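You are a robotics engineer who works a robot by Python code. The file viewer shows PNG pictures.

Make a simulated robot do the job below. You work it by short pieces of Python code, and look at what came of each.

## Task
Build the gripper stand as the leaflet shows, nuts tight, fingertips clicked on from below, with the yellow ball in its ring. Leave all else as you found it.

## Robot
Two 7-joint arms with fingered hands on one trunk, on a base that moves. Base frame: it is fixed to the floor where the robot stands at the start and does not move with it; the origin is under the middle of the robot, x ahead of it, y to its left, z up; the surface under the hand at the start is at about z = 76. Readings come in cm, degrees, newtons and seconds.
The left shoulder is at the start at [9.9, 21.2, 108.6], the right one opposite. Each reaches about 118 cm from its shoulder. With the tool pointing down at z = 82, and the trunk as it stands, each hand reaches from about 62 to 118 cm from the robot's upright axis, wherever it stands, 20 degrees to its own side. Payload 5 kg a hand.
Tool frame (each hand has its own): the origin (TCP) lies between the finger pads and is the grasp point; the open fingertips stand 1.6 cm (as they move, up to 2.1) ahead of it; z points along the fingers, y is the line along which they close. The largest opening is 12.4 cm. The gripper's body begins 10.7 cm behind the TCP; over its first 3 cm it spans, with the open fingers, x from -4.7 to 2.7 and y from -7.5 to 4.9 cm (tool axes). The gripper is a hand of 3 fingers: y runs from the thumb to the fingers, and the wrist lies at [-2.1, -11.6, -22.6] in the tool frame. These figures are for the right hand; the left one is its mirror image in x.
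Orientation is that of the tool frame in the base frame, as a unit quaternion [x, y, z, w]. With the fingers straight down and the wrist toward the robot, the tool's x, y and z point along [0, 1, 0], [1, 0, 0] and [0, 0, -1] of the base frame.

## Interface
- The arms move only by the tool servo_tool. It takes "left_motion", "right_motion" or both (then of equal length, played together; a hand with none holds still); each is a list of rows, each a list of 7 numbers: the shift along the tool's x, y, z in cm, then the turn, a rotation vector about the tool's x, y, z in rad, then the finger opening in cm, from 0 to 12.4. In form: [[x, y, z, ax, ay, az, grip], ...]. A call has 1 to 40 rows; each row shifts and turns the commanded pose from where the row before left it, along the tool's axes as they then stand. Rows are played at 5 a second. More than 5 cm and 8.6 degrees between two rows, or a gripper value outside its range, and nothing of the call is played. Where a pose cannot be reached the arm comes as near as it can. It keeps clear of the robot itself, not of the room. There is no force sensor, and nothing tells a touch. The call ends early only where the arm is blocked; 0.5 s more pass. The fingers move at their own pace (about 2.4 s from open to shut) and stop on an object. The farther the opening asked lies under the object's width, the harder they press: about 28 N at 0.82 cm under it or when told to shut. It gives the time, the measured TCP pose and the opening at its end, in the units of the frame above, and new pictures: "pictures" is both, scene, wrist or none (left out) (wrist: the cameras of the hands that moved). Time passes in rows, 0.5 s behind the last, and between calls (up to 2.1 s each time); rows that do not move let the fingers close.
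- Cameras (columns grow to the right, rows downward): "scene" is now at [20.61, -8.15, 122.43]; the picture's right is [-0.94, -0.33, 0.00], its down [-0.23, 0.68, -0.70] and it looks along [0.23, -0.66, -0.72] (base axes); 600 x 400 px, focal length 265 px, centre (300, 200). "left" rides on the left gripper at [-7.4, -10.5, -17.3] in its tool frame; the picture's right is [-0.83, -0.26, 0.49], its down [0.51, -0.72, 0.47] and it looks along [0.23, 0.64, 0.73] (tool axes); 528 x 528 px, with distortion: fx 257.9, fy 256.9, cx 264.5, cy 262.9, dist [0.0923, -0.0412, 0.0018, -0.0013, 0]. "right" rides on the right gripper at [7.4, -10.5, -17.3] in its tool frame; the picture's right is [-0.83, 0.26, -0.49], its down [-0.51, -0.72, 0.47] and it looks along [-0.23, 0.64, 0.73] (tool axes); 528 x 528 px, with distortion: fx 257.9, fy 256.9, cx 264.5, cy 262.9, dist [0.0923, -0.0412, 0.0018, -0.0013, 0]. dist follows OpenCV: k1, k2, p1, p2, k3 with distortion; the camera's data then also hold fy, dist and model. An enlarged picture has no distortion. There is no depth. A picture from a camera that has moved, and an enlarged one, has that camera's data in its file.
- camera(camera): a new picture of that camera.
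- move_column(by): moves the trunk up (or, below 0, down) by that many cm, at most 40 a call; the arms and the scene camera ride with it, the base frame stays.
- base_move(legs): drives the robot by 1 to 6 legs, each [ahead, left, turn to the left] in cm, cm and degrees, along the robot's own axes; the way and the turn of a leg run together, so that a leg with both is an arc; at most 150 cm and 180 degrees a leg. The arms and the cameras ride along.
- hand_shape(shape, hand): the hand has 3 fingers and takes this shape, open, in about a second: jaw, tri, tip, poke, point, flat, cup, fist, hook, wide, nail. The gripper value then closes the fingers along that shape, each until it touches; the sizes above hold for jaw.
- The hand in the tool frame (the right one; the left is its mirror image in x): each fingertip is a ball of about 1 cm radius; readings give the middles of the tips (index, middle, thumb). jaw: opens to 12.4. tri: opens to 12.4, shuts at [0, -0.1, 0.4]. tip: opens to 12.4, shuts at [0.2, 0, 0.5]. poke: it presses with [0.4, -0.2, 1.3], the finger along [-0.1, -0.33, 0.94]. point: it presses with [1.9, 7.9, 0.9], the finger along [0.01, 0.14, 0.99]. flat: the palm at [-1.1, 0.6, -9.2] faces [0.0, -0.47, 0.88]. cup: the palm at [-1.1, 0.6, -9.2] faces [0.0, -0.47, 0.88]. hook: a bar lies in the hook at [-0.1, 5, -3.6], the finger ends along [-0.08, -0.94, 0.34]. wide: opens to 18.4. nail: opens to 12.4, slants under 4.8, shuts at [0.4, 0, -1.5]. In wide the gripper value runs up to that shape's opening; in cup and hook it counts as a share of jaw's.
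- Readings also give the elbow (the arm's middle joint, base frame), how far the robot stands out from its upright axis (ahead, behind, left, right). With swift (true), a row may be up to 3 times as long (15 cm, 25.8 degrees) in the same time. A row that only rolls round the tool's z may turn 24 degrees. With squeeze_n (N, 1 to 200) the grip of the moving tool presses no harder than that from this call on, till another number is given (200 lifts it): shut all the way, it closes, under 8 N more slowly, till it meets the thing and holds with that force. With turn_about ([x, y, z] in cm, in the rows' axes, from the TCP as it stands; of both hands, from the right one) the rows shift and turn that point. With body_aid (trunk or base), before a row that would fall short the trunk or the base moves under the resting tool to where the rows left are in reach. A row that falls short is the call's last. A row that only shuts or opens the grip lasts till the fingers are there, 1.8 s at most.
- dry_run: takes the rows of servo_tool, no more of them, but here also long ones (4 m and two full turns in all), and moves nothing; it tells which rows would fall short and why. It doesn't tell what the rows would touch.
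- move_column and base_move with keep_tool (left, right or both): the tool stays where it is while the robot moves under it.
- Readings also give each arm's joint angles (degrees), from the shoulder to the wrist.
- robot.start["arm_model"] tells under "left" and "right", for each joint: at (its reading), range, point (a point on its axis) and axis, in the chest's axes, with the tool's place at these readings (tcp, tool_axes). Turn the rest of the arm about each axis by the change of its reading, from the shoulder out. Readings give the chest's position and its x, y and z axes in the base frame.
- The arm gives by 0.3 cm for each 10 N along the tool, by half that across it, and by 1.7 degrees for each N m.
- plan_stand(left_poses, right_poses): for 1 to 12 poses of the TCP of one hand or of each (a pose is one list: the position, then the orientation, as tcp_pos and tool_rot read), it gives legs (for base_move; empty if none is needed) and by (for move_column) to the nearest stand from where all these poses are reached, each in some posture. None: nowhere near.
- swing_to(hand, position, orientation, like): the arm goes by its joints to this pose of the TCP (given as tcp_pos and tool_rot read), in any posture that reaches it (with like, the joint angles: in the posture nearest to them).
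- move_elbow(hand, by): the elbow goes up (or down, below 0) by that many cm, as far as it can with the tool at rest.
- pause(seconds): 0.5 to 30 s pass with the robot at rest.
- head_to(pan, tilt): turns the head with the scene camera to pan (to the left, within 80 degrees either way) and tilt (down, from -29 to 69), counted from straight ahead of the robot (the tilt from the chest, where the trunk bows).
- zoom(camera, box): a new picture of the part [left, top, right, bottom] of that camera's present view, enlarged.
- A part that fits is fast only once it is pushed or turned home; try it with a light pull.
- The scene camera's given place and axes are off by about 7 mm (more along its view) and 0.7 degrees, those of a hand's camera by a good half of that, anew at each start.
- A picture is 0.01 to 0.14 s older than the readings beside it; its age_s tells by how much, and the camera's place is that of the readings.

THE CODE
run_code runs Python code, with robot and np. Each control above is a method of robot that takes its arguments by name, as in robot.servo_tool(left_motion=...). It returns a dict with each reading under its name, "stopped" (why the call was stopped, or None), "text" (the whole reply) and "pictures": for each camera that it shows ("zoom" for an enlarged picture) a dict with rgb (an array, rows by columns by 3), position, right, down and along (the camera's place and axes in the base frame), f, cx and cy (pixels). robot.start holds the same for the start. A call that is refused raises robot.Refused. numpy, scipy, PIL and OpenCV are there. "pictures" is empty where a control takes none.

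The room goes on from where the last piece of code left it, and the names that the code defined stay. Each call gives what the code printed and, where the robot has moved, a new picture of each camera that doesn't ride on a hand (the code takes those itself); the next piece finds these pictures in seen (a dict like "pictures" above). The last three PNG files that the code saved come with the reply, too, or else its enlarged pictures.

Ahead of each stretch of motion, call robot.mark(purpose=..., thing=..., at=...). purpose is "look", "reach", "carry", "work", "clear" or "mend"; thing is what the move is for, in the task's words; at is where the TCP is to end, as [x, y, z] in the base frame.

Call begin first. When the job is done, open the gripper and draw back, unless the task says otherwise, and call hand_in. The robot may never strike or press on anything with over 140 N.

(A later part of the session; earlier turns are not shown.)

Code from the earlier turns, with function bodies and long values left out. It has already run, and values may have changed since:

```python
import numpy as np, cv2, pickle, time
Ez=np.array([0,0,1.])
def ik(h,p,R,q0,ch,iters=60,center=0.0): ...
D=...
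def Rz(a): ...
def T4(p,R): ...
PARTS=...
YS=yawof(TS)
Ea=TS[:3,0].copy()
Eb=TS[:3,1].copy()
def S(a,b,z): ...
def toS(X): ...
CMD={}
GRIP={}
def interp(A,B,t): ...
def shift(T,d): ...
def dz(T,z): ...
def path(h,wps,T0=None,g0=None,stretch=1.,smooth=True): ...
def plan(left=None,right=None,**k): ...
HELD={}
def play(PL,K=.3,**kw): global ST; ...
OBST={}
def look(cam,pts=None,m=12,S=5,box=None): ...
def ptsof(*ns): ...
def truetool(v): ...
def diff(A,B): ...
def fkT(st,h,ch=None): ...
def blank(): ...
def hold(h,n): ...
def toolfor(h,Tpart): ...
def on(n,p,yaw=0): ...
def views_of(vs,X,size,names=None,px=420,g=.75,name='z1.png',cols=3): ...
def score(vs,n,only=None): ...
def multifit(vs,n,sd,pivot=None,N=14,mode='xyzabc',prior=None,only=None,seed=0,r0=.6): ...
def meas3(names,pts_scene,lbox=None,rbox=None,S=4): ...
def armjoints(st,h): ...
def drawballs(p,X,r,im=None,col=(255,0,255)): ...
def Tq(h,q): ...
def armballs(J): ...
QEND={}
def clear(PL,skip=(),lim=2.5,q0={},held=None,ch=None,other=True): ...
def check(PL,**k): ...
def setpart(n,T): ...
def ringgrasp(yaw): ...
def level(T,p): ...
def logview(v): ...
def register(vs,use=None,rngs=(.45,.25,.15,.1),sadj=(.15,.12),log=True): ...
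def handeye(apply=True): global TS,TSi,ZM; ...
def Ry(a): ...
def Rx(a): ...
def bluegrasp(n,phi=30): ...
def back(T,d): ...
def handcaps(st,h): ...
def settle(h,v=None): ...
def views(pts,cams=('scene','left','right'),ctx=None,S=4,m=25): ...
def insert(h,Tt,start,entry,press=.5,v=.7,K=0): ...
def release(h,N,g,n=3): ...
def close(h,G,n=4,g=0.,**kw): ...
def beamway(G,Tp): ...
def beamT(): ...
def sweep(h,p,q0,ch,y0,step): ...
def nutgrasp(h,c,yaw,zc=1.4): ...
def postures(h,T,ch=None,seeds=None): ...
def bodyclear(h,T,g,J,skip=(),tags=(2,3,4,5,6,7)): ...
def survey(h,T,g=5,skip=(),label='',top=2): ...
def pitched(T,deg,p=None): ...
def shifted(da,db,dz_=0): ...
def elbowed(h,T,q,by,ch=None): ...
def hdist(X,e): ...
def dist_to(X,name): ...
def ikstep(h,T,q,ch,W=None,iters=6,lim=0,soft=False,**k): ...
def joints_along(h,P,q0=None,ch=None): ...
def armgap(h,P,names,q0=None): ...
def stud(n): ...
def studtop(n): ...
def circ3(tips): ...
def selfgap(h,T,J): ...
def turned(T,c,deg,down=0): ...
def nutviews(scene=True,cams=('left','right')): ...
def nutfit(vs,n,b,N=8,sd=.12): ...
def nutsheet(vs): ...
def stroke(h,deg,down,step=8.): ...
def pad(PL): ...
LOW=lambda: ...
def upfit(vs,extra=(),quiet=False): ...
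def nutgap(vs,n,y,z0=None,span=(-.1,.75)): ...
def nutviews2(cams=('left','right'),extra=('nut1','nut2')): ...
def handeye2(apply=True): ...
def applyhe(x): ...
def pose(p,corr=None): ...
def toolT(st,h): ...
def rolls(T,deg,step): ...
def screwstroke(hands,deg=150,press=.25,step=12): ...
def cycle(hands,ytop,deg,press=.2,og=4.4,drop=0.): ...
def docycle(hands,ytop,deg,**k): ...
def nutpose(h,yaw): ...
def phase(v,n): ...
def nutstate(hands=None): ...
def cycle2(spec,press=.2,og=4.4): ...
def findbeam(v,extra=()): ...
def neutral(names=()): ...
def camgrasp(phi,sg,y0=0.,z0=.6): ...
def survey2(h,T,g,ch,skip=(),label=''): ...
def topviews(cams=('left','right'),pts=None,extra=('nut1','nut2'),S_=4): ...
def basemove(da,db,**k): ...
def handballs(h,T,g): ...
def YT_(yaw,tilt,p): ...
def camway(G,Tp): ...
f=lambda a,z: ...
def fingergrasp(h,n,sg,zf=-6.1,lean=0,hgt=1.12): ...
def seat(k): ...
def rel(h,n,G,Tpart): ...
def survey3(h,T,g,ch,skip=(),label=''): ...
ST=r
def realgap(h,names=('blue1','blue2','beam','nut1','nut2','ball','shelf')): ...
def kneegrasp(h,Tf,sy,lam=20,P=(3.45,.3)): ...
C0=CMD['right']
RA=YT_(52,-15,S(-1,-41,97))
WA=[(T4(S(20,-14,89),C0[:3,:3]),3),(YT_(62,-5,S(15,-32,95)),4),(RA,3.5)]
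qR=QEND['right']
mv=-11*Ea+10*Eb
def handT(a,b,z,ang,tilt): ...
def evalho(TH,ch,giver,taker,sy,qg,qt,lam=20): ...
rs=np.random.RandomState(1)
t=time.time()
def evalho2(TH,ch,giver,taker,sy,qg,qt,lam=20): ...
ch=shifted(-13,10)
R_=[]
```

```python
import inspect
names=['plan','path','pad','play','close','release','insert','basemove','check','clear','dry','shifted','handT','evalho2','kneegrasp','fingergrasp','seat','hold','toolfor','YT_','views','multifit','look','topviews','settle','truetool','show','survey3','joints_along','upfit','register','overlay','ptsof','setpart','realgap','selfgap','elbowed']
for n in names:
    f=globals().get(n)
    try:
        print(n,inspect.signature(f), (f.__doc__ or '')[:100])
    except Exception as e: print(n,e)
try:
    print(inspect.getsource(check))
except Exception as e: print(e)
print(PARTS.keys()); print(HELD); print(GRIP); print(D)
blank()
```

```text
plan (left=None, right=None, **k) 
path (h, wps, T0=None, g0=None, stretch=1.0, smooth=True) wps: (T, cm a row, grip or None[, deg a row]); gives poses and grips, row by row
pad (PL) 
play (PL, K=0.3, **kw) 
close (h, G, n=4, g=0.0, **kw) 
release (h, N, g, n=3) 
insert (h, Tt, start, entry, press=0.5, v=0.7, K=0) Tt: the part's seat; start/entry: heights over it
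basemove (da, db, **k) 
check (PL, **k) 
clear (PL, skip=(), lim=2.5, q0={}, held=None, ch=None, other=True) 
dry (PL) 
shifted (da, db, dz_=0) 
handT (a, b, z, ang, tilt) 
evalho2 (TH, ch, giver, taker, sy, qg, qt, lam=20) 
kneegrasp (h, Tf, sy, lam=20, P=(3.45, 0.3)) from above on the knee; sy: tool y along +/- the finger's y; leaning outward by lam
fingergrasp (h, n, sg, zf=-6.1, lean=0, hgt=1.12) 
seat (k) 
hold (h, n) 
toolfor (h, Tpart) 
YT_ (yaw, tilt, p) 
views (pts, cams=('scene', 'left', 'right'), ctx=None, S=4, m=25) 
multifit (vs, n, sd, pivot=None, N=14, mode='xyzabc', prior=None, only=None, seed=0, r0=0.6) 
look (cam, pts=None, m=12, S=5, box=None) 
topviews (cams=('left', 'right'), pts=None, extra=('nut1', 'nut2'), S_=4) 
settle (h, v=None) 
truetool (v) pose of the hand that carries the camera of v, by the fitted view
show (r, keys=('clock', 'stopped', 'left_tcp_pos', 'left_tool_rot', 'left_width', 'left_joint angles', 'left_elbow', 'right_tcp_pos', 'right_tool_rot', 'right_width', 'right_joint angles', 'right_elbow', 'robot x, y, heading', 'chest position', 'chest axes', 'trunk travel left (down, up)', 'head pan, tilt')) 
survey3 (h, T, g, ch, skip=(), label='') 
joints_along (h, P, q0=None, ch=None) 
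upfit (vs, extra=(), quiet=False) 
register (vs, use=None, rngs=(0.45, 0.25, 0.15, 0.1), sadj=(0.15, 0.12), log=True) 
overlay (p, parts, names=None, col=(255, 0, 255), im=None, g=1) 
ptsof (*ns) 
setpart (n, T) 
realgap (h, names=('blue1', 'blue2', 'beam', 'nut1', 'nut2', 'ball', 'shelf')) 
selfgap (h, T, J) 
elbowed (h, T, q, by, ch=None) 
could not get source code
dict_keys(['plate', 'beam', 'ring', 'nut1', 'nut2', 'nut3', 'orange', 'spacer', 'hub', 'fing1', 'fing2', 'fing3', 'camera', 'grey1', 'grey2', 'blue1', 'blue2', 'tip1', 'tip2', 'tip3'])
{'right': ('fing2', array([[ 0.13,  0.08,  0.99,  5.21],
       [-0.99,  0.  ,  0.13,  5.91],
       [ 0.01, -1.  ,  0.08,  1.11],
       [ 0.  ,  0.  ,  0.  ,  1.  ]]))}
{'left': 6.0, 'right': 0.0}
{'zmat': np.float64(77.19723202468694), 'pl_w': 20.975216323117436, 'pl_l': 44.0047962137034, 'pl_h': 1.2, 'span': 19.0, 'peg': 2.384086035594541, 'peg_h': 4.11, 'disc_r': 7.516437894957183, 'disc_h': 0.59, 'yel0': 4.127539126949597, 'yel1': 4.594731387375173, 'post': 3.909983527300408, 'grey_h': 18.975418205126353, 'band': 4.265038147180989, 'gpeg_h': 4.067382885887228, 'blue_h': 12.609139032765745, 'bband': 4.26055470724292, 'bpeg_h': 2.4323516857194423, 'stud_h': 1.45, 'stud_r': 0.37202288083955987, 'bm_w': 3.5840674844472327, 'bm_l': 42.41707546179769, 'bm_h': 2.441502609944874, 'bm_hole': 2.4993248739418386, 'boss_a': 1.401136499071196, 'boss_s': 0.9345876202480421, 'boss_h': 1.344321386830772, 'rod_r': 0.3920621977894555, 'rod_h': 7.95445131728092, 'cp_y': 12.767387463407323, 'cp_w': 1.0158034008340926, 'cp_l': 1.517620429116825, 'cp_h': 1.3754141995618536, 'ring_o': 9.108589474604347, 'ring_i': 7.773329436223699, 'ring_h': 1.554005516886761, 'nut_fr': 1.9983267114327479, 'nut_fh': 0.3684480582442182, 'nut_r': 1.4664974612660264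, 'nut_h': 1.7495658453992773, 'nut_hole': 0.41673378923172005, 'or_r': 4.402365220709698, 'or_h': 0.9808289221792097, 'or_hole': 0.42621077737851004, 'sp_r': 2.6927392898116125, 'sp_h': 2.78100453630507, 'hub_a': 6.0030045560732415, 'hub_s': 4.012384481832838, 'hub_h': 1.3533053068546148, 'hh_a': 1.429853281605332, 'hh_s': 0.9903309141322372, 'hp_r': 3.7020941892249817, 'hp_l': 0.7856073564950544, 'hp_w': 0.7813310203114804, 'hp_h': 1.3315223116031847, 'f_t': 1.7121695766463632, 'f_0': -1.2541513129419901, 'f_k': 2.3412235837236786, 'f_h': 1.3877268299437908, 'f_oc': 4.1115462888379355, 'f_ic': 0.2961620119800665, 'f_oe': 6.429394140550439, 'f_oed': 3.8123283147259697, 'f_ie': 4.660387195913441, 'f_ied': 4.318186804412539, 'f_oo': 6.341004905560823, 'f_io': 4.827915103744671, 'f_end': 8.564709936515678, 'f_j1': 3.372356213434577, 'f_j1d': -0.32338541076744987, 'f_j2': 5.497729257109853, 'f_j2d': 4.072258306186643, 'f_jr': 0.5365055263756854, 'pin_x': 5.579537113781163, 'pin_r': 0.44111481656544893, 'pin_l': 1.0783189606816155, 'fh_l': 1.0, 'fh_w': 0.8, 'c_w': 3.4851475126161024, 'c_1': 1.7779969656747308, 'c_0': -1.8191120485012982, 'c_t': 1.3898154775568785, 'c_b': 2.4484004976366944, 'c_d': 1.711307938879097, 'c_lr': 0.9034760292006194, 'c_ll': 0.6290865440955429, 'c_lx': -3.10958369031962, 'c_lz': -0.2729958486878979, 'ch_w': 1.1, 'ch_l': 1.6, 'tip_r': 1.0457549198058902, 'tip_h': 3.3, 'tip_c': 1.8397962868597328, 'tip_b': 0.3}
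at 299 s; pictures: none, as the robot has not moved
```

```python
import dis
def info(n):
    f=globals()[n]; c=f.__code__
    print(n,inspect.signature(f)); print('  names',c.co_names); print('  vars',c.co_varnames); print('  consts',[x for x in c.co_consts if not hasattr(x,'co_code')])
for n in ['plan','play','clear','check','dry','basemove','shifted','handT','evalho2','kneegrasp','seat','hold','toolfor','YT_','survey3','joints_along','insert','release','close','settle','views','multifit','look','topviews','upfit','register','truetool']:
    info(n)
from PIL import Image
ims=[robot.camera(camera=c)['pictures'][c]['rgb'] for c in ('scene','left','right')]
W=Image.new('RGB',(600+528*2,528))
x=0
for im in ims:
    W.paste(Image.fromarray(im),(x,0)); x+=im.shape[1]
W.save('now.png')
```

```text
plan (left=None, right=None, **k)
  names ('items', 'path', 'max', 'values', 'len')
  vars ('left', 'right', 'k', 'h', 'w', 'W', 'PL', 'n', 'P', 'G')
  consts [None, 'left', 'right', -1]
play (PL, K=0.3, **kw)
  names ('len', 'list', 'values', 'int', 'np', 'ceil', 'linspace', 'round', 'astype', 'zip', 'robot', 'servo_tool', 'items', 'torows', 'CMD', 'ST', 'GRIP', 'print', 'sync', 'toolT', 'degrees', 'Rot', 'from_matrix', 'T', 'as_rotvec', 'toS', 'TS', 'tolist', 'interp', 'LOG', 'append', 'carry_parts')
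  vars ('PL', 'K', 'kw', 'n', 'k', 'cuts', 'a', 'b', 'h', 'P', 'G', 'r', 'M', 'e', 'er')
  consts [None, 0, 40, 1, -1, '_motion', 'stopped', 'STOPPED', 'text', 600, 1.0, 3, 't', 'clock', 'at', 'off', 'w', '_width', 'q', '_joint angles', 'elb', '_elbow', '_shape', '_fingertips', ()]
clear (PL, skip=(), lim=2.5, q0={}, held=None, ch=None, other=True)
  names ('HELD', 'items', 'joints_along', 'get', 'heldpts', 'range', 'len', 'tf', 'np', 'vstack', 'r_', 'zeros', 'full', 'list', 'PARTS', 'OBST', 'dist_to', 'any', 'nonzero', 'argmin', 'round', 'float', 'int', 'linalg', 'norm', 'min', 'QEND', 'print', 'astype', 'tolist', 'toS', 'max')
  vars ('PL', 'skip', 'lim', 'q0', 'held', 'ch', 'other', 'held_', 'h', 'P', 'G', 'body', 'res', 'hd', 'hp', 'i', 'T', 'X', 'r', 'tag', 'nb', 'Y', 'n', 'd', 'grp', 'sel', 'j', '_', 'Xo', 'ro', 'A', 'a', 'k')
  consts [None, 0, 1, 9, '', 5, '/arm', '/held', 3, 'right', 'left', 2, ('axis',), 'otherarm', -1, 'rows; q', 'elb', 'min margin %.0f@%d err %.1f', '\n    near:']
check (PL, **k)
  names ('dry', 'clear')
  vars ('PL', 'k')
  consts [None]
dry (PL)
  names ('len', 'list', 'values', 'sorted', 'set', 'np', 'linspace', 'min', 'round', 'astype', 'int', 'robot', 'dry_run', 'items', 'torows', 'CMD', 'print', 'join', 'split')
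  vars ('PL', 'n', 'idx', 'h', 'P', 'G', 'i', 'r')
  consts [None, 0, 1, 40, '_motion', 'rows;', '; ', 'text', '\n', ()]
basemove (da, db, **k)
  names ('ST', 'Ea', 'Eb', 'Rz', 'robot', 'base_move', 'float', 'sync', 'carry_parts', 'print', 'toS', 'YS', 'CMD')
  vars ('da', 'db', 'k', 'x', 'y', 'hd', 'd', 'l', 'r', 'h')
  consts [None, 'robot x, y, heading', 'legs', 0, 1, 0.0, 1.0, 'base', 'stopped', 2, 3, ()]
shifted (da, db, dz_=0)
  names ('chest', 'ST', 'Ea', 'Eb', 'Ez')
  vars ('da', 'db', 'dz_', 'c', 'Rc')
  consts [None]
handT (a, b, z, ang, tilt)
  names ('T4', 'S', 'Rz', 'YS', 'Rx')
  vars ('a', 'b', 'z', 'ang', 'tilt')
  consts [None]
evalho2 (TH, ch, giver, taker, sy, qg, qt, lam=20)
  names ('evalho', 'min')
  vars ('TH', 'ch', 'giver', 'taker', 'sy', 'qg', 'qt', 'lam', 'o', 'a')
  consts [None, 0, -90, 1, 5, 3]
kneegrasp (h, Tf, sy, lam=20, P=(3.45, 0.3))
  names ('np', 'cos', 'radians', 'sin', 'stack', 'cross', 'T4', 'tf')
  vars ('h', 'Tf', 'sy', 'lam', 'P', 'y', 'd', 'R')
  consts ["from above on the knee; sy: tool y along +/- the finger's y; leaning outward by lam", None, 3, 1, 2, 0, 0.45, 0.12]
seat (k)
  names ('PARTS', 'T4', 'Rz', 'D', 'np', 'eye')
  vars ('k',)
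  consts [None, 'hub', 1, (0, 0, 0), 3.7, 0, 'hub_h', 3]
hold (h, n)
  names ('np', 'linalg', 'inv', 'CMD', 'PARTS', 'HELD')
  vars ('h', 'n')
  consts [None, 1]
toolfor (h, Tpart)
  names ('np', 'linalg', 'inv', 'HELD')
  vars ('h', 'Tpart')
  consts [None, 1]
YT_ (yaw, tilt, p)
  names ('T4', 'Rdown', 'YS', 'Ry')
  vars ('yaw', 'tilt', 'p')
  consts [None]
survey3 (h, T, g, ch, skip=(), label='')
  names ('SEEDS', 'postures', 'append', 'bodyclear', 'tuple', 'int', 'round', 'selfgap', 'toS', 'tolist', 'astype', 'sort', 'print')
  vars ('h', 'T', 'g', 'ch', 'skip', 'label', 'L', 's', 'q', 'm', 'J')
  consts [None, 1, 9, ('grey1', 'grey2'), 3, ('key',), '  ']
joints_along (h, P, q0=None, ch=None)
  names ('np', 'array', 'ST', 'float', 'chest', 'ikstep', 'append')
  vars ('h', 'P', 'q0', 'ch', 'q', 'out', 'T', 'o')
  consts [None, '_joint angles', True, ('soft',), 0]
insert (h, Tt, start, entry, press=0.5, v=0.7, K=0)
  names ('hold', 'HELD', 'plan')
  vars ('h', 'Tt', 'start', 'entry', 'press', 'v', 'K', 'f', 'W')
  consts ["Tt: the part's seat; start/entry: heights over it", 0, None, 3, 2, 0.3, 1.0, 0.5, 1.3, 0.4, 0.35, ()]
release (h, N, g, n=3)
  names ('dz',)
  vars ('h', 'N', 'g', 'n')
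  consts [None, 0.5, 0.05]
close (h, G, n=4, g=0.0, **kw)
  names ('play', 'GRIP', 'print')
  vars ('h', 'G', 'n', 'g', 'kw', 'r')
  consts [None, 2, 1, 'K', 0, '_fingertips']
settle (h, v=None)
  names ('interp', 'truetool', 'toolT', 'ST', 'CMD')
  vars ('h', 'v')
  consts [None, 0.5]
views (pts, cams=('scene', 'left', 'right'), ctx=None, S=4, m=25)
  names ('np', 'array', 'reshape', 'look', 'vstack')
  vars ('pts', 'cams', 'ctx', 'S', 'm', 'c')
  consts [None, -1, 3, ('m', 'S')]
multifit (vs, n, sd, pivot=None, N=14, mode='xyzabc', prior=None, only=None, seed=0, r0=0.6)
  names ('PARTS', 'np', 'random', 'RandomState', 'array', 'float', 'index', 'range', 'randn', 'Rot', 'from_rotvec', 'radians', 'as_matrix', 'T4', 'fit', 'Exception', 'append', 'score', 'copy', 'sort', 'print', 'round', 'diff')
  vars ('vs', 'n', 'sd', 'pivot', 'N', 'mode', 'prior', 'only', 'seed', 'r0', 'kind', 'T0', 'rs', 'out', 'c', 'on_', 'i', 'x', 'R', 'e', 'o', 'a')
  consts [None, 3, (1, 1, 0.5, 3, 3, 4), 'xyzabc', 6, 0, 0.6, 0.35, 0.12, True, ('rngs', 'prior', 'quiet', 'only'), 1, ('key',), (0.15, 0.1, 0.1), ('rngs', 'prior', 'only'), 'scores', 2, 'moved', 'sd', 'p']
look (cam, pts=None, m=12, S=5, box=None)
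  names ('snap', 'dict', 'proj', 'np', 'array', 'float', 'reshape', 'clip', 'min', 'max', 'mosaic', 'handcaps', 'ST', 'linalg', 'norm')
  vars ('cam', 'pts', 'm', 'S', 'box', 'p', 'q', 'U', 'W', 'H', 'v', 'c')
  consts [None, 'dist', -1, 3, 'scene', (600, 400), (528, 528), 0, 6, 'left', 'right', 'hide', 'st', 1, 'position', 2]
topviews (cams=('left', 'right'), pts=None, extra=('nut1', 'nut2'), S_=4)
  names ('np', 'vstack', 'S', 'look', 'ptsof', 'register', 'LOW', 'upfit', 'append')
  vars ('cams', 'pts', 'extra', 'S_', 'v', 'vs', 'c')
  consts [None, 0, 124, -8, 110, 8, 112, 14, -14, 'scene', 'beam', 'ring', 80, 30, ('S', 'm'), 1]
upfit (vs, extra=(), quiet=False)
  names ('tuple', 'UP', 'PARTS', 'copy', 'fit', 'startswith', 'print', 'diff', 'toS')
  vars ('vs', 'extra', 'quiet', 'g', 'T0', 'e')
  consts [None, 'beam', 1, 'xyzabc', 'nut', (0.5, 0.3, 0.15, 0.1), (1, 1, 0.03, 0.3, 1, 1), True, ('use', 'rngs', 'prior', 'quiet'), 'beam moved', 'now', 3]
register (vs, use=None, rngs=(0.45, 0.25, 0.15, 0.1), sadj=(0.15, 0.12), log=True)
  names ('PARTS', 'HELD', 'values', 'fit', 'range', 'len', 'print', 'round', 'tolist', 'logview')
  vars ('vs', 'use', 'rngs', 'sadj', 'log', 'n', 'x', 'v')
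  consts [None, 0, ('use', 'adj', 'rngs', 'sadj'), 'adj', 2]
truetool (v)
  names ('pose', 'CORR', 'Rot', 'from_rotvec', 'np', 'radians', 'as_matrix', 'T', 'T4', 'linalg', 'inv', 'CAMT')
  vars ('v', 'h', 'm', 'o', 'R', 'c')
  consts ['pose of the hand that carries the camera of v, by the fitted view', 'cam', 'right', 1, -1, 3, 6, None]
at 299 s; pictures: now.png
```

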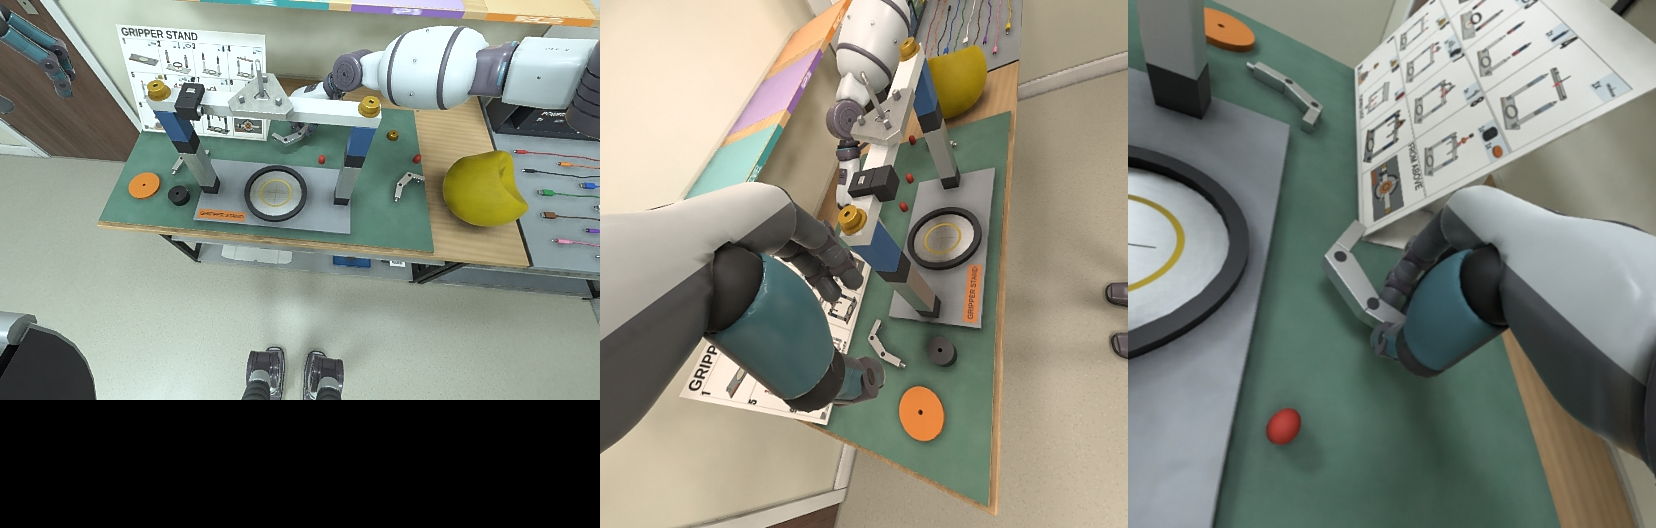

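```python
C0R=CMD['right'][:3,:3].copy()
RA=YT_(52,-15,S(-1,-41,97))
WA=[(T4(S(20,-14,89),C0R),3,None),(YT_(62,-5,S(15,-32,95)),4,None),(RA,3.5,None)]
PLA=plan(right=WA)
clear(PLA)
qA=np.array(QEND['right']); print(qA)
ch1=shifted(-13,10)
dsh=-13*Ea+10*Eb
RA1=shift(RA,dsh) if 'shift' in globals() else None
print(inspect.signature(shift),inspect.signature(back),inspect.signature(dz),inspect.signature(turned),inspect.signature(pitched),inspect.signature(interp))
print(toS(RA1[:3,3]))
L1=shift(CMD['left'],dsh)
for ps in [(-10,5,91,171,27),(-7,7,93,173,22),(-8,-7,94,171,9),(-12,0,95,171,15),(-12,0,100,171,15)]:
    TH=handT(*ps)
    TR=toolfor('right',TH); KL=kneegrasp('left',TH,1)
    P,G=path('right',[(TR,3.5,None)],T0=RA1,g0=0)
    print(ps,toS(TR[:3,3]).round(1),toS(KL[:3,3]).round(1))
    clear({'right':(P,G)},q0={'right':qA},ch=ch1,other=False)
    P,G=path('left',[(back(KL,8),3.5,None),(KL,2,None)],T0=L1,g0=6)
    clear({'left':(P,G)},ch=ch1,other=False)
blank()
```

```text
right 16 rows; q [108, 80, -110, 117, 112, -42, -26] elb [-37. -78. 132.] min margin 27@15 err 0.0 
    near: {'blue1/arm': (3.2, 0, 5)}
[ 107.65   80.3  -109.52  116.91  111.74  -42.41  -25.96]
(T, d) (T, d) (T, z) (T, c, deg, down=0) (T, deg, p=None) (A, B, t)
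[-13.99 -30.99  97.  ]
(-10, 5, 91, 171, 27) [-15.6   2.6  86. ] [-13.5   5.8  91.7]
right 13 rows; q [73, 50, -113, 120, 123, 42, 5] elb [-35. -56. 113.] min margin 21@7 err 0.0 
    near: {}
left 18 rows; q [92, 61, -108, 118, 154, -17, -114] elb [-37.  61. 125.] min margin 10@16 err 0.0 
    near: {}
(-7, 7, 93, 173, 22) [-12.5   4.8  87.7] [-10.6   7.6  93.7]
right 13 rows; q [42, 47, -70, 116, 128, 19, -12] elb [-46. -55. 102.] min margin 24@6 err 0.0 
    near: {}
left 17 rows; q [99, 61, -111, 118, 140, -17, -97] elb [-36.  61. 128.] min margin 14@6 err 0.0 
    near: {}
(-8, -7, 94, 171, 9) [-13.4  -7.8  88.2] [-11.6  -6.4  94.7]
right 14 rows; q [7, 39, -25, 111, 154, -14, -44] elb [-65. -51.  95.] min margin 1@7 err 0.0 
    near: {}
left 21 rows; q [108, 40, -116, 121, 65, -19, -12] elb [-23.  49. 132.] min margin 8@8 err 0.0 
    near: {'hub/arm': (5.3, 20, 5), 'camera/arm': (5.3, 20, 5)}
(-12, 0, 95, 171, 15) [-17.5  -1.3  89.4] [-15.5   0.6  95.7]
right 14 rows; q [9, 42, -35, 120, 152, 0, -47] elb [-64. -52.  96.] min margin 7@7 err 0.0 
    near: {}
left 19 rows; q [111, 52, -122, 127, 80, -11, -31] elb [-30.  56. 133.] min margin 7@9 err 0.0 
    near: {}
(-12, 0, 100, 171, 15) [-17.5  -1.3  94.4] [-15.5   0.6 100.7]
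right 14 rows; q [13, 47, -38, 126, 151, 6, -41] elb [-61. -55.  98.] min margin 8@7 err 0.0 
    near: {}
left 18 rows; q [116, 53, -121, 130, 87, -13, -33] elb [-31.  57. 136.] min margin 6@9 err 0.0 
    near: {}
at 299 s; pictures: none, as the robot has not moved
```

```python
print(np.round(toS(CMD['left'][:3,3]),1), ST['left_joint angles'])
for ps in [(-10,5,91,171,27),(-7,7,93,173,22),(-9,7,95,176,24),(-9,4,96,180,25),(-10,8,98,180,25),(-10,3,95,185,25)]:
    TH=handT(*ps)
    TR=toolfor('right',TH); KL=kneegrasp('left',TH,1)
    print('=====',ps,toS(TR[:3,3]).round(1),toS(KL[:3,3]).round(1))
    P,G=path('right',[(TR,3.5,None)],T0=RA1,g0=0)
    clear({'right':(P,G)},q0={'right':qA},ch=ch1,other=False)
    FS=seat(240); KS=FS@np.linalg.inv(TH)@KL
    P,G=path('left',[(back(KL,8),3.5,None),(KL,2,None)],T0=L1,g0=6)
    clear({'left':(P,G)},ch=ch1,other=False)
    ql=np.array(QEND['left'])
    mid=interp(KL,KS,0.5); mid[:3,3]=S(-12,2,112)
    P,G=path('left',[(dz(KL,5),2,None),(mid,3,None),(shift(dz(KS,4),-3*Ea),3,None),(dz(KS,2),2,None),(KS,2,None)],T0=KL,g0=0)
    clear({'left':(P,G)},q0={'left':ql},ch=ch1,other=False,held={'left':('fing2',np.linalg.inv(KL)@TH)},skip=('fing2',))
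blank()
```

```text
[ -8.2  33.1 118. ] [137.7, 100.4, -105.9, 124.1, 112.2, -72.6, -30.9]
===== (-10, 5, 91, 171, 27) [-15.6   2.6  86. ] [-13.5   5.8  91.7]
right 13 rows; q [73, 50, -113, 120, 123, 42, 5] elb [-35. -56. 113.] min margin 21@7 err 0.0 
    near: {}
left 18 rows; q [92, 61, -108, 118, 154, -17, -114] elb [-37.  61. 125.] min margin 10@16 err 0.0 
    near: {}
left 18 rows; q [170, -23, -147, 122, 159, 4, 20] elb [-39.   0. 170.] min margin 0@6 err 23.9 
    near: {'hub': (0.3, 10, 0), 'hub/held': (0.0, 16, 9), 'beam': (0.3, 17, 0), 'beam/held': (0.8, 17, 9)}
===== (-7, 7, 93, 173, 22) [-12.5   4.8  87.7] [-10.6   7.6  93.7]
right 13 rows; q [42, 47, -70, 116, 128, 19, -12] elb [-46. -55. 102.] min margin 24@6 err 0.0 
    near: {}
left 17 rows; q [99, 61, -111, 118, 140, -17, -97] elb [-36.  61. 128.] min margin 14@6 err 0.0 
    near: {}
left 17 rows; q [170, -23, -147, 122, 159, 4, 20] elb [-39.   0. 170.] min margin 0@5 err 23.8 
    near: {'hub': (0.1, 9, 0), 'hub/held': (-0.0, 16, 9), 'beam': (0.3, 16, 0), 'beam/held': (0.8, 16, 9)}
===== (-9, 7, 95, 176, 24) [-14.4   4.3  89.8] [-12.6   7.4  95.7]
right 13 rows; q [57, 52, -88, 120, 126, 25, -4] elb [-41. -57. 108.] min margin 22@8 err 0.0 
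    near: {}
left 17 rows; q [100, 63, -112, 123, 138, -12, -93] elb [-38.  62. 129.] min margin 12@7 err 0.0 
    near: {}
left 17 rows; q [170, -23, -147, 122, 159, 4, 20] elb [-39.   0. 170.] min margin 0@5 err 24.0 
    near: {'hub': (0.0, 9, 0), 'hub/held': (0.0, 15, 9), 'beam': (0.3, 16, 0), 'beam/held': (0.8, 16, 9)}
===== (-9, 4, 96, 180, 25) [-14.2   0.9  90.8] [-12.6   4.2  96.7]
right 12 rows; q [43, 55, -68, 120, 142, 10, -24] elb [-47. -59. 106.] min margin 19@8 err 0.0 
    near: {}
left 18 rows; q [104, 60, -117, 125, 115, -4, -65] elb [-35.  61. 130.] min margin 9@8 err 0.0 
    near: {}
left 16 rows; q [170, -23, -147, 122, 159, 4, 20] elb [-39.   0. 170.] min margin 0@4 err 23.8 
    near: {'hub': (0.5, 8, 0), 'hub/held': (-0.0, 15, 9), 'beam': (0.3, 15, 0), 'beam/held': (0.8, 15, 9)}
===== (-10, 8, 98, 180, 25) [-15.2   4.9  92.8] [-13.6   8.2  98.7]
right 13 rows; q [70, 53, -100, 123, 128, 26, 0] elb [-37. -58. 113.] min margin 20@9 err 0.0 
    near: {}
left 16 rows; q [105, 66, -116, 127, 131, -9, -82] elb [-40.  63. 131.] min margin 9@7 err 0.0 
    near: {}
left 16 rows; q [170, -23, -147, 122, 159, 4, 20] elb [-39.   0. 170.] min margin 0@4 err 23.8 
    near: {'hub': (0.5, 8, 0), 'hub/held': (-0.0, 15, 9), 'beam': (0.3, 15, 0), 'beam/held': (0.8, 15, 9)}
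===== (-10, 3, 95, 185, 25) [-14.9  -0.6  89.8] [-13.6   2.9  95.7]
right 11 rows; q [40, 55, -63, 117, 154, 0, -37] elb [-48. -59. 106.] min margin 10@8 err 0.0 
    near: {}
left 18 rows; q [90, 61, -103, 128, 42, -10, 4] elb [-37.  61. 124.] min margin 6@9 err 0.0 
    near: {}
left 16 rows; q [108, 26, -86, 119, 52, -91, 55] elb [-17.  39. 134.] min margin 4@6 err 0.0 
    near: {'hub': (0.3, 8, 0), 'hub/held': (-0.0, 15, 9), 'beam': (0.3, 15, 0), 'beam/held': (0.8, 15, 9)}
at 299 s; pictures: none, as the robot has not moved
```

```python
def desc(T,l=''):
    R=Rz(-YS)@T[:3,:3]
    print(l,'p',toS(T[:3,3]).round(1),'x',R[:,0].round(2),'y',R[:,1].round(2),'z',R[:,2].round(2))
TH=handT(-7,7,93,173,22); KL=kneegrasp('left',TH,1); FS=seat(240); KS=FS@np.linalg.inv(TH)@KL
desc(TH,'TH');desc(KL,'KL');desc(FS,'FS');desc(KS,'KS');desc(CMD['left'],'Lnow');desc(toolfor('right',TH),'TR')
survey3('left',KS,0,ch1,label='KS')
survey3('left',KL,0,ch1,label='KL')
print(robot.start['arm_model']['left'])
print(toS(ch1[0]))
blank()
```

```text
TH p [-7.  7. 93.] x [-0.99  0.12  0.  ] y [-0.11 -0.92  0.37] z [0.05 0.37 0.93]
KL p [-10.6   7.6  93.7] x [0.95 0.01 0.32] y [-0.11 -0.92  0.37] z [ 0.3  -0.39 -0.87]
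FS p [ -1.9  -3.2 114.1] x [-0.5  -0.87  0.  ] y [ 0.87 -0.5  -0.  ] z [0. 0. 1.]
KS p [ -3.6  -6.4 114.8] x [0.47 0.82 0.34] y [ 0.87 -0.5  -0.  ] z [ 0.17  0.29 -0.94]
Lnow p [ -8.2  33.1 118. ] x [ 0.82  0.57 -0.  ] y [ 0.57 -0.82 -0.  ] z [-0.01  0.   -1.  ]
TR p [-12.5   4.8  87.7] x [-0.09  0.3   0.95] y [ 0.99 -0.07  0.12] z [ 0.11  0.95 -0.3 ]
   left KS [((6.9, 'beam', 2), 24, 10, [-18.0, 38.0, 142.0], [120, 26, -98, 119, 57, -82, 62])]
   left KL [((6.8, 'camera', 3), 26, 3, [-47.0, 56.0, 104.0], [39, 49, -36, 118, 93, -51, -67])]
{'at': [125.79, 23.57, -64.11, 125.11, 65.1, -115.17, 87.99], 'range': [[-66.0, 170.0], [-23.0, 147.0], [-147.0, 147.0], [2.0, 144.0], [-164.0, 164.0], [-115.0, 115.0], [-172.0, 172.0]], 'point': [[2.0, 12.79, 0.0], [2.0, 21.17, 0.0], [12.67, 26.91, 7.69], [37.7, 37.34, 27.67], [34.34, 24.03, 32.58], [22.39, -3.13, 37.19], [27.65, -3.13, 35.6]], 'axis': [[0.0, -1.0, 0.0], [-0.5849, 0.0, 0.8111], [-0.7435, -0.3998, -0.5361], [0.6678, -0.4002, -0.6276], [0.3978, 0.9045, -0.1535], [-0.2895, -0.035, -0.9565], [-0.9571, -0.0001, 0.2897]], 'slides': [False, False, False, False, False, False, False], 'tcp': [45.04, -5.27, 25.82], 'tool_axes': [[-0.0001, 1.0, 0.0001], [0.8074, 0.0, 0.5901], [0.5901, 0.0001, -0.8074]]}
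[-63.76  -0.48 133.45]
at 299 s; pictures: none, as the robot has not moved
```

```python
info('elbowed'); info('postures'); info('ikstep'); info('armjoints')
def carryL(KL,KS):
    mid=interp(KL,KS,0.55); mid[:3,3]=S(-13,0,110)
    up=interp(KL,KS,0.15); up[:3,3]=KL[:3,3]+5*Ez-1*Ea
    hv=interp(KL,KS,0.9); hv[:3,3]=KS[:3,3]+4.5*Ez-5*Ea
    return [(dz(KL,1.5),1.5,None),(up,2.5,None),(mid,3,None),(hv,3,None),(dz(KS,2.5),2,None)]
for ps in [(-7,7,93,173,22),(-8,2,95,178,20),(-8,0,96,185,15)]:
    TH=handT(*ps)
    TR=toolfor('right',TH); KL=kneegrasp('left',TH,1); KS=FS@np.linalg.inv(TH)@KL
    print('=====',ps)
    P,G=path('right',[(TR,3.5,None)],T0=RA1,g0=0)
    clear({'right':(P,G)},q0={'right':qA},ch=ch1,other=False)
    for ql in ([39,49,-36,118,93,-51,-67],[60,55,-60,118,100,-40,-70]):
        ql=joints_along('left',[KL]*3,q0=ql,ch=ch1)[-1][0]
        print(np.round(ql))
        P,G=path('left',carryL(KL,KS),T0=KL,g0=0)
        clear({'left':(P,G)},q0={'left':ql},ch=ch1,other=False,held={'left':('fing2',np.linalg.inv(KL)@TH)},skip=('fing2',))
blank()
```

```text
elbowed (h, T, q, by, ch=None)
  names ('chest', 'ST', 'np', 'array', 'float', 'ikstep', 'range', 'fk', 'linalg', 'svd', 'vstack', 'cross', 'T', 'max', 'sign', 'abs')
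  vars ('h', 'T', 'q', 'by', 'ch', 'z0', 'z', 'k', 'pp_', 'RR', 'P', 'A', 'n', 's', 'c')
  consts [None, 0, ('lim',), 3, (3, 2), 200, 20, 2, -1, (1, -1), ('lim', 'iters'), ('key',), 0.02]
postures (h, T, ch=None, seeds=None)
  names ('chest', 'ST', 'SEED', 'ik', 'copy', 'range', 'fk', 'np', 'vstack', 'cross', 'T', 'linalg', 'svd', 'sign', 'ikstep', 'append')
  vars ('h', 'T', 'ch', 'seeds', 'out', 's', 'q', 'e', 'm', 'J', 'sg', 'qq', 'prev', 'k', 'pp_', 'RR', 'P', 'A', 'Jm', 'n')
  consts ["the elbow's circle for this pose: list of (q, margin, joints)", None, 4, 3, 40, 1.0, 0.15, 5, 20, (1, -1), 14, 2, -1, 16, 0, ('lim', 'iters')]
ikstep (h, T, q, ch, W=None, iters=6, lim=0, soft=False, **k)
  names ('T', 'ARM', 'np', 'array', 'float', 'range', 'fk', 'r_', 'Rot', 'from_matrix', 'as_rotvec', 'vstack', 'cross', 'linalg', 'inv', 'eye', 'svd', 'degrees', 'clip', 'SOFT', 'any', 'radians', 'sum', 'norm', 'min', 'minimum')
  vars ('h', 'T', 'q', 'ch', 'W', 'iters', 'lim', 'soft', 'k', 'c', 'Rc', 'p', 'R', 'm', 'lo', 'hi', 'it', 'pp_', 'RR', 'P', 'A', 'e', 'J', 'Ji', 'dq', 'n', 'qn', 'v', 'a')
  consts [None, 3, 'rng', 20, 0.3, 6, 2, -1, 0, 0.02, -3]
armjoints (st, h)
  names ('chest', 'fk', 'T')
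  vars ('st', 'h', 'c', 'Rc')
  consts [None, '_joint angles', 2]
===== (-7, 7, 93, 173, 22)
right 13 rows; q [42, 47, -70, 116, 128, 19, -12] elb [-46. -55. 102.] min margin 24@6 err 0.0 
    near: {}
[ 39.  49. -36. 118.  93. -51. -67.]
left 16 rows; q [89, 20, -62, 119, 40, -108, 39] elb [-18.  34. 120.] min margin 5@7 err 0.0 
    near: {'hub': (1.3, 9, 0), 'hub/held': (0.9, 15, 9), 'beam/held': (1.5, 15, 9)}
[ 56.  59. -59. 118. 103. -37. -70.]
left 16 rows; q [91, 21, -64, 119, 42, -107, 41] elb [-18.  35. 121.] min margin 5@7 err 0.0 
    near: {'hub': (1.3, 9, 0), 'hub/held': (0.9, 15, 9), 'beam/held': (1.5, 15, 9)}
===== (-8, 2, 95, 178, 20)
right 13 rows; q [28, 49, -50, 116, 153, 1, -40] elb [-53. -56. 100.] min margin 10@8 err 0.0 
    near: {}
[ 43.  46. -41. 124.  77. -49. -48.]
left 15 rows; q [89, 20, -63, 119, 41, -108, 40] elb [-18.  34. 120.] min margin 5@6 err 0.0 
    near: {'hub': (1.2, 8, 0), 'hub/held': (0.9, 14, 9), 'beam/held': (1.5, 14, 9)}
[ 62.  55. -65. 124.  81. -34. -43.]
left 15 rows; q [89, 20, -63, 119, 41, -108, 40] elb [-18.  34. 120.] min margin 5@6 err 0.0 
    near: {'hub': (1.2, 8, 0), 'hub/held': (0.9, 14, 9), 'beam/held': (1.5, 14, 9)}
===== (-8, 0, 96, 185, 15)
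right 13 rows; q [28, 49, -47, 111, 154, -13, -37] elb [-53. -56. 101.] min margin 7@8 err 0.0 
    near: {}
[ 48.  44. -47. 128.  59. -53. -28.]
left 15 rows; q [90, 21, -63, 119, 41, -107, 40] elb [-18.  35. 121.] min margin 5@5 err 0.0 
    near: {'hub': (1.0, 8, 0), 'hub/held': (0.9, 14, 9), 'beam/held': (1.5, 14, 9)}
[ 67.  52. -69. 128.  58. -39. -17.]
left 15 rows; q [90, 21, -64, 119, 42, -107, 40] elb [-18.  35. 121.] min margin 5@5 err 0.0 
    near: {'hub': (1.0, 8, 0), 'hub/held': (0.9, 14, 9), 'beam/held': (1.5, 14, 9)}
at 299 s; pictures: none, as the robot has not moved
```

```python
import time
def jm(h,P,q0,ch):
    o=joints_along(h,P,q0=q0,ch=ch)
    return o
o=jm('left',[CMD['left']],None,None); print(o[0])
def chainmin(h,P,q0,ch):
    o=joints_along(h,P,q0=q0,ch=ch)
    Q=np.array([x[0] for x in o]); rng=np.array(robot.start['arm_model'][h]['range'])
    M=np.minimum(Q-rng[:,0],rng[:,1]-Q); M[:,3]*=1.8
    return M.min(),Q
def carryL(KL,KS):
    mid=interp(KL,KS,0.55); mid[:3,3]=0.5*(KL[:3,3]+KS[:3,3]); m=toS(mid[:3,3]); mid[:3,3]=S(-11.5,m[1]-1,108)
    hv=interp(KL,KS,0.92); hv[:3,3]=KS[:3,3]+4.0*Ez-4*Ea
    return [(dz(KL,1.5),1.5,None),(mid,3,None),(hv,3,None),(dz(KS,2.5),2,None)]
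rs=np.random.RandomState(1); res=[]; t0=time.time()
while time.time()-t0<45:
    da=rs.choice([-13,-15,-17]); db=rs.choice([4,7,10])
    ps=(rs.uniform(-13,-7),rs.uniform(-8,10),rs.uniform(91,101),rs.uniform(160,195),rs.uniform(5,28))
    ch=shifted(da,db); d=da*Ea+db*Eb
    TH=handT(*ps); TR=toolfor('right',TH); KL=kneegrasp('left',TH,1); KS=FS@np.linalg.inv(TH)@KL
    P,G=path('right',[(TR,3.5,None)],T0=shift(RA,d),g0=0)
    mr,QR=chainmin('right',P,qA,ch)
    if mr<8: continue
    P1,G=path('left',[(back(KL,8),3.5,None),(KL,3,None)],T0=shift(CMD['left'],d),g0=6)
    P2,G=path('left',carryL(KL,KS),T0=KL,g0=0)
    ml,QL=chainmin('left',list(P1)+list(P2),None,ch)
    res.append((min(mr,ml),mr,ml,da,db,np.round(ps,0),np.round(QR[-1]),np.round(QL[len(P1)]),np.round(QL[-1])))
res.sort(key=lambda r:-r[0]); print(len(res))
for r in res[:10]: print(np.round(r[:3]),r[3:])
blank()
```

```text
(array([ 137.66,  100.52, -105.9 ,  124.15,  112.25,  -72.84,  -31.01]), np.float64(1.5763307008882462e-14), np.float64(19.845681425852447), array([[ -2.96,  27.41, 132.85],
       [ -0.91,  35.53, 132.85],
       [  0.34,  49.77, 131.53],
       [  6.74,  82.76, 129.3 ],
       [ 19.58,  76.99, 133.07],
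       [ 42.17,  58.71, 140.63],
       [ 43.31,  55.62, 136.23]]))
160
[15. 15. 17.] (np.int64(-17), np.int64(7), array([ -7.,  10.,  96., 193.,  25.]), array([ 62.,  45., -80., 106., 149.,  -3., -25.]), array([ 100.,   67., -110.,  123.,   68.,   -4.,  -15.]), array([100.,  28., -74., 116.,  49., -95.,  43.]))
[14. 17. 14.] (np.int64(-15), np.int64(7), array([-12.,   5.,  99., 180.,  19.]), array([ 40.,  49., -64., 121., 143.,  11., -25.]), array([ 117.,   63., -124.,  129.,  100.,  -10.,  -48.]), array([ 126.,   29., -101.,  118.,   61.,  -77.,   59.]))
[14. 17. 14.] (np.int64(-15), np.int64(7), array([ -9.,   5., 100., 173.,  16.]), array([ 36.,  45., -60., 120., 139.,  16., -23.]), array([ 114.,   62., -117.,  124.,  120.,  -20.,  -70.]), array([ 125.,   29., -101.,  118.,   61.,  -77.,   58.]))
[12. 16. 12.] (np.int64(-15), np.int64(4), array([-10.,   8.,  96., 174.,  11.]), array([ 25.,  31., -51., 113., 139.,   7., -33.]), array([ 115.,   66., -122.,  124.,  116.,  -22.,  -71.]), array([ 130.,   32., -106.,  120.,   62.,  -73.,   59.]))
[12. 16. 12.] (np.int64(-13), np.int64(7), array([-13.,   3.,  98., 170.,  15.]), array([ 18.,  42., -48., 124., 137.,  13., -31.]), array([ 114.,   62., -122.,  129.,  110.,  -16.,  -63.]), array([121.,  30., -96., 121.,  59., -83.,  58.]))
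[11. 11. 18.] (np.int64(-15), np.int64(7), array([-11.,   8., 100., 169.,   8.]), array([ 18.,  29., -44., 118., 141.,   9., -38.]), array([ 118.,   64., -119.,  126.,  112.,  -28.,  -66.]), array([ 131.,   28., -107.,  118.,   63.,  -73.,   61.]))
[11. 11. 15.] (np.int64(-17), np.int64(4), array([ -9.,  -1., 100., 188.,  26.]), array([ 61.,  56., -78., 116., 153.,   1., -27.]), array([  99.,   62., -105.,  127.,   52.,   -9.,    3.]), array([107.,  33., -81., 118.,  53., -89.,  46.]))
[10. 10. 11.] (np.int64(-13), np.int64(7), array([-12.,   7.,  98., 177.,  13.]), array([ 22.,  39., -50., 120., 148.,   6., -41.]), array([ 117.,   66., -125.,  132.,   92.,  -16.,  -44.]), array([122.,  30., -97., 121.,  60., -81.,  59.]))
[10. 10. 14.] (np.int64(-17), np.int64(7), array([-13.,   0., 101., 173.,  18.]), array([ 29.,  50., -52., 124., 148.,  13., -32.]), array([ 114.,   57., -118.,  126.,  112.,  -15.,  -59.]), array([119.,  29., -95., 116.,  59., -80.,  54.]))
[10. 12. 10.] (np.int64(-13), np.int64(4), array([-11.,  -2.,  99., 181.,  22.]), array([ 39.,  55., -62., 123., 151.,   7., -32.]), array([ 107.,   61., -115.,  131.,   64.,   -9.,  -11.]), array([109.,  34., -83., 123.,  55., -90.,  51.]))
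at 299 s; pictures: none, as the robot has not moved
```

```python
da,db=-15,7; ch1=shifted(da,db); dsh=da*Ea+db*Eb
TH=handT(-9,5,100,173,16); TR=toolfor('right',TH); KL=kneegrasp('left',TH,1); KS=FS@np.linalg.inv(TH)@KL
P,G=path('right',[(TR,3.5,None)],T0=shift(RA,dsh),g0=0)
m,Q=chainmin('right',P,qA,ch1); print(np.round(Q).astype(int))
clear({'right':(P,G)},q0={'right':qA},ch=ch1,other=False)
P1,G1=path('left',[(back(KL,8),3.5,None),(KL,3,None)],T0=shift(CMD['left'],dsh),g0=6)
P2,G2=path('left',carryL(KL,KS),T0=KL,g0=0)
m,Q=chainmin('left',list(P1)+list(P2),None,ch1); print(np.round(Q).astype(int))
clear({'left':(P1,G1)},ch=ch1,other=False)
clear({'left':(P2,G2)},q0={'left':Q[len(P1)-1]},ch=ch1,other=False,held={'left':('fing2',np.linalg.inv(KL)@TH)},skip=('fing2',))
print([toS(T[:3,3]).round(1).tolist() for T in P2])
check(PLA)
robot.mark(purpose='carry',thing='second finger, out round the post to my left hand',at=RA[:3,3].tolist())
play(PLA)
blank()
```

```text
[[ 107   80 -110  117  113  -41  -25]
 [ 106   79 -110  118  115  -37  -23]
 [ 104   78 -110  118  119  -31  -21]
 [ 101   76 -110  119  123  -24  -20]
 [  97   74 -109  120  129  -17  -20]
 [  91   72 -106  121  135  -11  -22]
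 [  82   70  -98  121  141   -5  -26]
 [  70   67  -88  122  145    0  -28]
 [  59   63  -79  122  146    5  -27]
 [  50   58  -71  122  144    9  -25]
 [  43   52  -66  121  141   13  -23]
 [  38   47  -62  121  139   16  -22]
 [  37   45  -61  120  138   17  -21]]
right 13 rows; q [37, 45, -61, 120, 138, 17, -21] elb [-50. -56. 100.] min margin 18@8 err 0.0 
    near: {}
[[ 138  100 -106  125  112  -72  -32]
 [ 137   99 -108  126  113  -68  -33]
 [ 136   97 -110  128  113  -63  -36]
 [ 136   95 -112  129  114  -58  -38]
 [ 135   92 -114  130  114  -53  -41]
 [ 133   89 -115  131  115  -48  -44]
 [ 132   85 -117  131  115  -43  -48]
 [ 130   81 -117  131  116  -38  -51]
 [ 128   77 -118  131  118  -34  -56]
 [ 125   73 -117  130  119  -30  -60]
 [ 122   69 -117  129  121  -27  -65]
 [ 119   66 -116  127  121  -24  -68]
 [ 116   64 -117  125  121  -22  -70]
 [ 114   62 -117  124  121  -20  -71]
 [ 113   62 -117  123  121  -20  -71]
 [ 114   62 -117  123  121  -20  -71]
 [ 117   61 -120  124  118  -18  -65]
 [ 129   56 -132  127  106  -10  -46]
 [ 153   33 -147  134  109   18  -33]
 [ 151   33 -147  133  149   16  -62]
 [ 154   27 -147  134  164   22  -66]
 [ 159   17 -147  136  164   27  -55]
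 [ 165    6 -147  136  164   28  -41]
 [ 170   -3 -147  135  164   25  -28]
 [ 170   -9 -147  133  164   20  -16]
 [ 170  -14 -147  131  164   13   -5]
 [ 170  -17 -147  128  164    7    4]
 [ 170  -19 -147  126  161    4   11]
 [ 170  -21 -147  124  158    3   15]
 [ 170  -21 -147  123  157    3   16]]
left 15 rows; q [113, 62, -117, 123, 121, -20, -71] elb [-38.  58. 134.] min margin 13@6 err 0.0 
    near: {}
left 15 rows; q [170, -21, -147, 123, 157, 3, 16] elb [-41.  -1. 171.] min margin 0@3 err 24.7 
    near: {'hub': (1.3, 9, 0), 'beam': (1.9, 9, 0), 'hub/held': (0.9, 14, 9), 'beam/held': (1.5, 14, 9)}
[[-12.6, 5.5, 101.1], [-12.5, 5.2, 102.1], [-12.4, 4.3, 103.3], [-12.2, 3.0, 104.3], [-12.0, 1.7, 105.4], [-11.8, 0.4, 106.5], [-11.5, -0.9, 107.8], [-10.9, -2.1, 109.7], [-10.0, -3.3, 112.0], [-9.1, -4.4, 114.5], [-8.2, -5.5, 116.8], [-7.0, -6.2, 118.1], [-5.4, -6.4, 118.0], [-4.0, -6.4, 117.5], [-3.6, -6.4, 117.3]]
16 rows; every row is in reach
right 16 rows; q [108, 80, -110, 117, 112, -42, -26] elb [-37. -78. 132.] min margin 27@15 err 0.0 
    near: {'blue1/arm': (3.2, 0, 5)}
right t 302.1 at [ -0.83 -40.98  97.01] off [0.17 0.02 0.01] [-0.01  0.08  0.4 ] w 1.21 q [106, 80, -108, 116, 112, -43, -27] elb [-37. -78. 132.]
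at 302 s; pictures: scene
```

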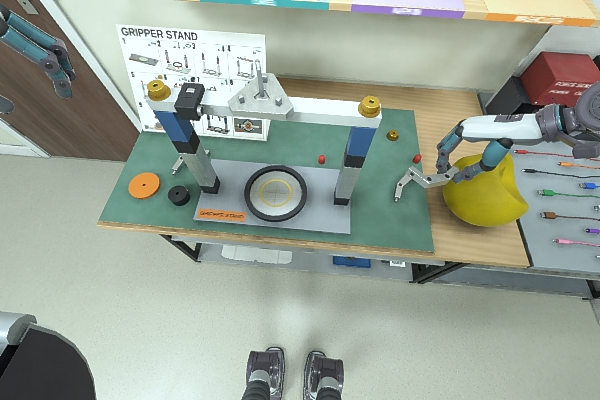

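```python
def carryL(KL,KS,TH,v=0):
    TH0=T4(TH[:3,3],Rz(np.degrees(np.arctan2(TH[1,0],TH[0,0]))))
    K0=TH0@np.linalg.inv(TH)@KL
    up=interp(K0,KS,0.12); up[:3,3]=KL[:3,3]+v*Ez
    mid=interp(K0,KS,0.6); m=toS(0.5*(KL[:3,3]+KS[:3,3])); mid[:3,3]=S(-12,m[1]-1,115)
    hv=interp(K0,KS,0.92); hv[:3,3]=KS[:3,3]+4.5*Ez-4*Ea
    return [(up,2.5,None),(mid,3,None),(hv,3,None),(dz(KS,2.5),2,None)]
rs=np.random.RandomState(0)
for da,db in [(-15,7),(-15,4),(-16,2)]:
  ch1=shifted(da,db); dsh=da*Ea+db*Eb
  for v in (6,10):
    out=[]
    for k in range(6):
        ps=np.array([-9,5+(db-7)*0.7,100,173,16])+rs.randn(5)*[1,1,1,2,2]*(k>0)
        TH=handT(*ps); TR=toolfor('right',TH); KL=kneegrasp('left',TH,1); KS=FS@np.linalg.inv(TH)@KL
        P1,G1=path('left',[(back(KL,8),3.5,None),(KL,3,None)],T0=shift(CMD['left'],dsh),g0=6)
        P2,G2=path('left',carryL(KL,KS,TH,v),T0=KL,g0=0)
        m,Q=chainmin('left',list(P1)+list(P2),None,ch1)
        P,G=path('right',[(TR,3.5,None)],T0=shift(CMD['right'],dsh),g0=0)
        mr,QR=chainmin('right',P,None,ch1)
        out.append((round(m),round(Q[:,5].max()),round(mr)))
        if k==0: qe=np.round(Q[-1])
    print(da,db,v,out,qe)
blank()
```

```text
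-15 7 6 [(10, -16, 19), (9, -16, 26), (10, -18, 27), (10, -18, 17), (3, -14, 27), (8, -10, 24)] [ 140.   24. -117.  118.   67.  -64.   66.]
-15 7 10 [(10, -18, 19), (11, -22, 24), (18, -13, 10), (10, -20, 21), (10, -19, 25), (10, -20, 20)] [ 143.   23. -121.  118.   68.  -61.   67.]
-15 4 6 [(10, -17, 22), (10, -16, 22), (9, -18, 30), (10, -16, 21), (8, -18, 31), (5, -17, 34)] [ 141.   28. -119.  120.   66.  -63.   64.]
-15 4 10 [(10, -19, 22), (10, -21, 25), (16, -18, 10), (9, -12, 21), (10, -17, 15), (10, -17, 27)] [ 144.   26. -122.  120.   67.  -60.   66.]
-16 2 6 [(10, -18, 23), (10, -18, 24), (10, -18, 20), (10, -20, 16), (2, -12, 35), (10, -20, 22)] [ 142.   29. -121.  120.   66.  -61.   62.]
-16 2 10 [(10, -20, 23), (10, -22, 27), (15, -24, 22), (10, -15, 16), (11, -24, 20), (10, -19, 21)] [ 145.   28. -124.  120.   67.  -58.   64.]
at 302 s; pictures: none, as the robot has not moved
```

```python
da,db=-15,5
for t in (0,0.3,0.6,1):
    ch=shifted(da*t,db*t); d=(da*Ea+db*Eb)*t
    clear({'right':([shift(CMD['right'],d)],[0])},ch=ch,other=False,lim=4)
print(list(OBST.keys()) if isinstance(OBST,dict) else OBST)
robot.mark(purpose='carry',thing='second finger to my left hand',at=(CMD['right'][:3,3]+da*Ea+db*Eb).tolist())
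basemove(da,db)
blank()
```

```text
right 1 rows; q [106, 80, -108, 117, 112, -43, -26] elb [-37. -78. 132.] min margin 27@0 err 0.0 
    near: {}
right 1 rows; q [106, 80, -108, 117, 112, -43, -26] elb [-42. -77. 132.] min margin 27@0 err 0.0 
    near: {}
right 1 rows; q [106, 80, -108, 117, 112, -43, -26] elb [-46. -75. 132.] min margin 27@0 err 0.0 
    near: {}
right 1 rows; q [106, 80, -108, 117, 112, -43, -26] elb [-52. -73. 132.] min margin 27@0 err 0.0 
    near: {}
['shelf', 'wall', 'leaflet', 'table', 'ball']
base None [-68.25  -5.16   0.  ] -0.0660117070776014 [array([-23.34,  38.25, 118.02]), array([-16.16, -35.99,  96.97])]
at 304 s; pictures: scene
```

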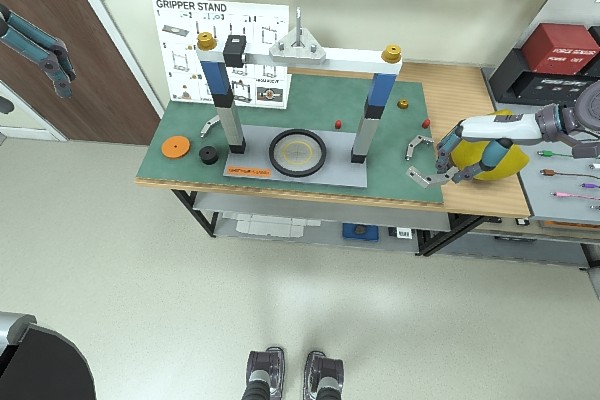

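```python
TH=handT(-9,4,100,173,16); TR=toolfor('right',TH); KL=kneegrasp('left',TH,1)
PL=plan(right=[(TR,3.5,None)],left=[(back(KL,7),3.2,5.0)])
check(PL)
for h in PL:
    m,Q=chainmin(h,PL[h][0],None,None); print(h,m,np.abs(np.diff(Q,axis=0)).max(0).round())
blank()
```

```text
13 rows; every row is in reach
left 13 rows; q [120, 68, -116, 127, 123, -26, -69] elb [-43.  59. 136.] min margin 13@7 err 0.0 
    near: {}
right 13 rows; q [40, 45, -65, 120, 136, 18, -18] elb [-49. -58. 100.] min margin 21@8 err 0.0 
    near: {}
left 24.194119739231116 [3. 4. 2. 1. 2. 5. 5.]
right 20.607163237431052 [11.  6.  9.  1.  6.  7.  3.]
at 304 s; pictures: scene
```

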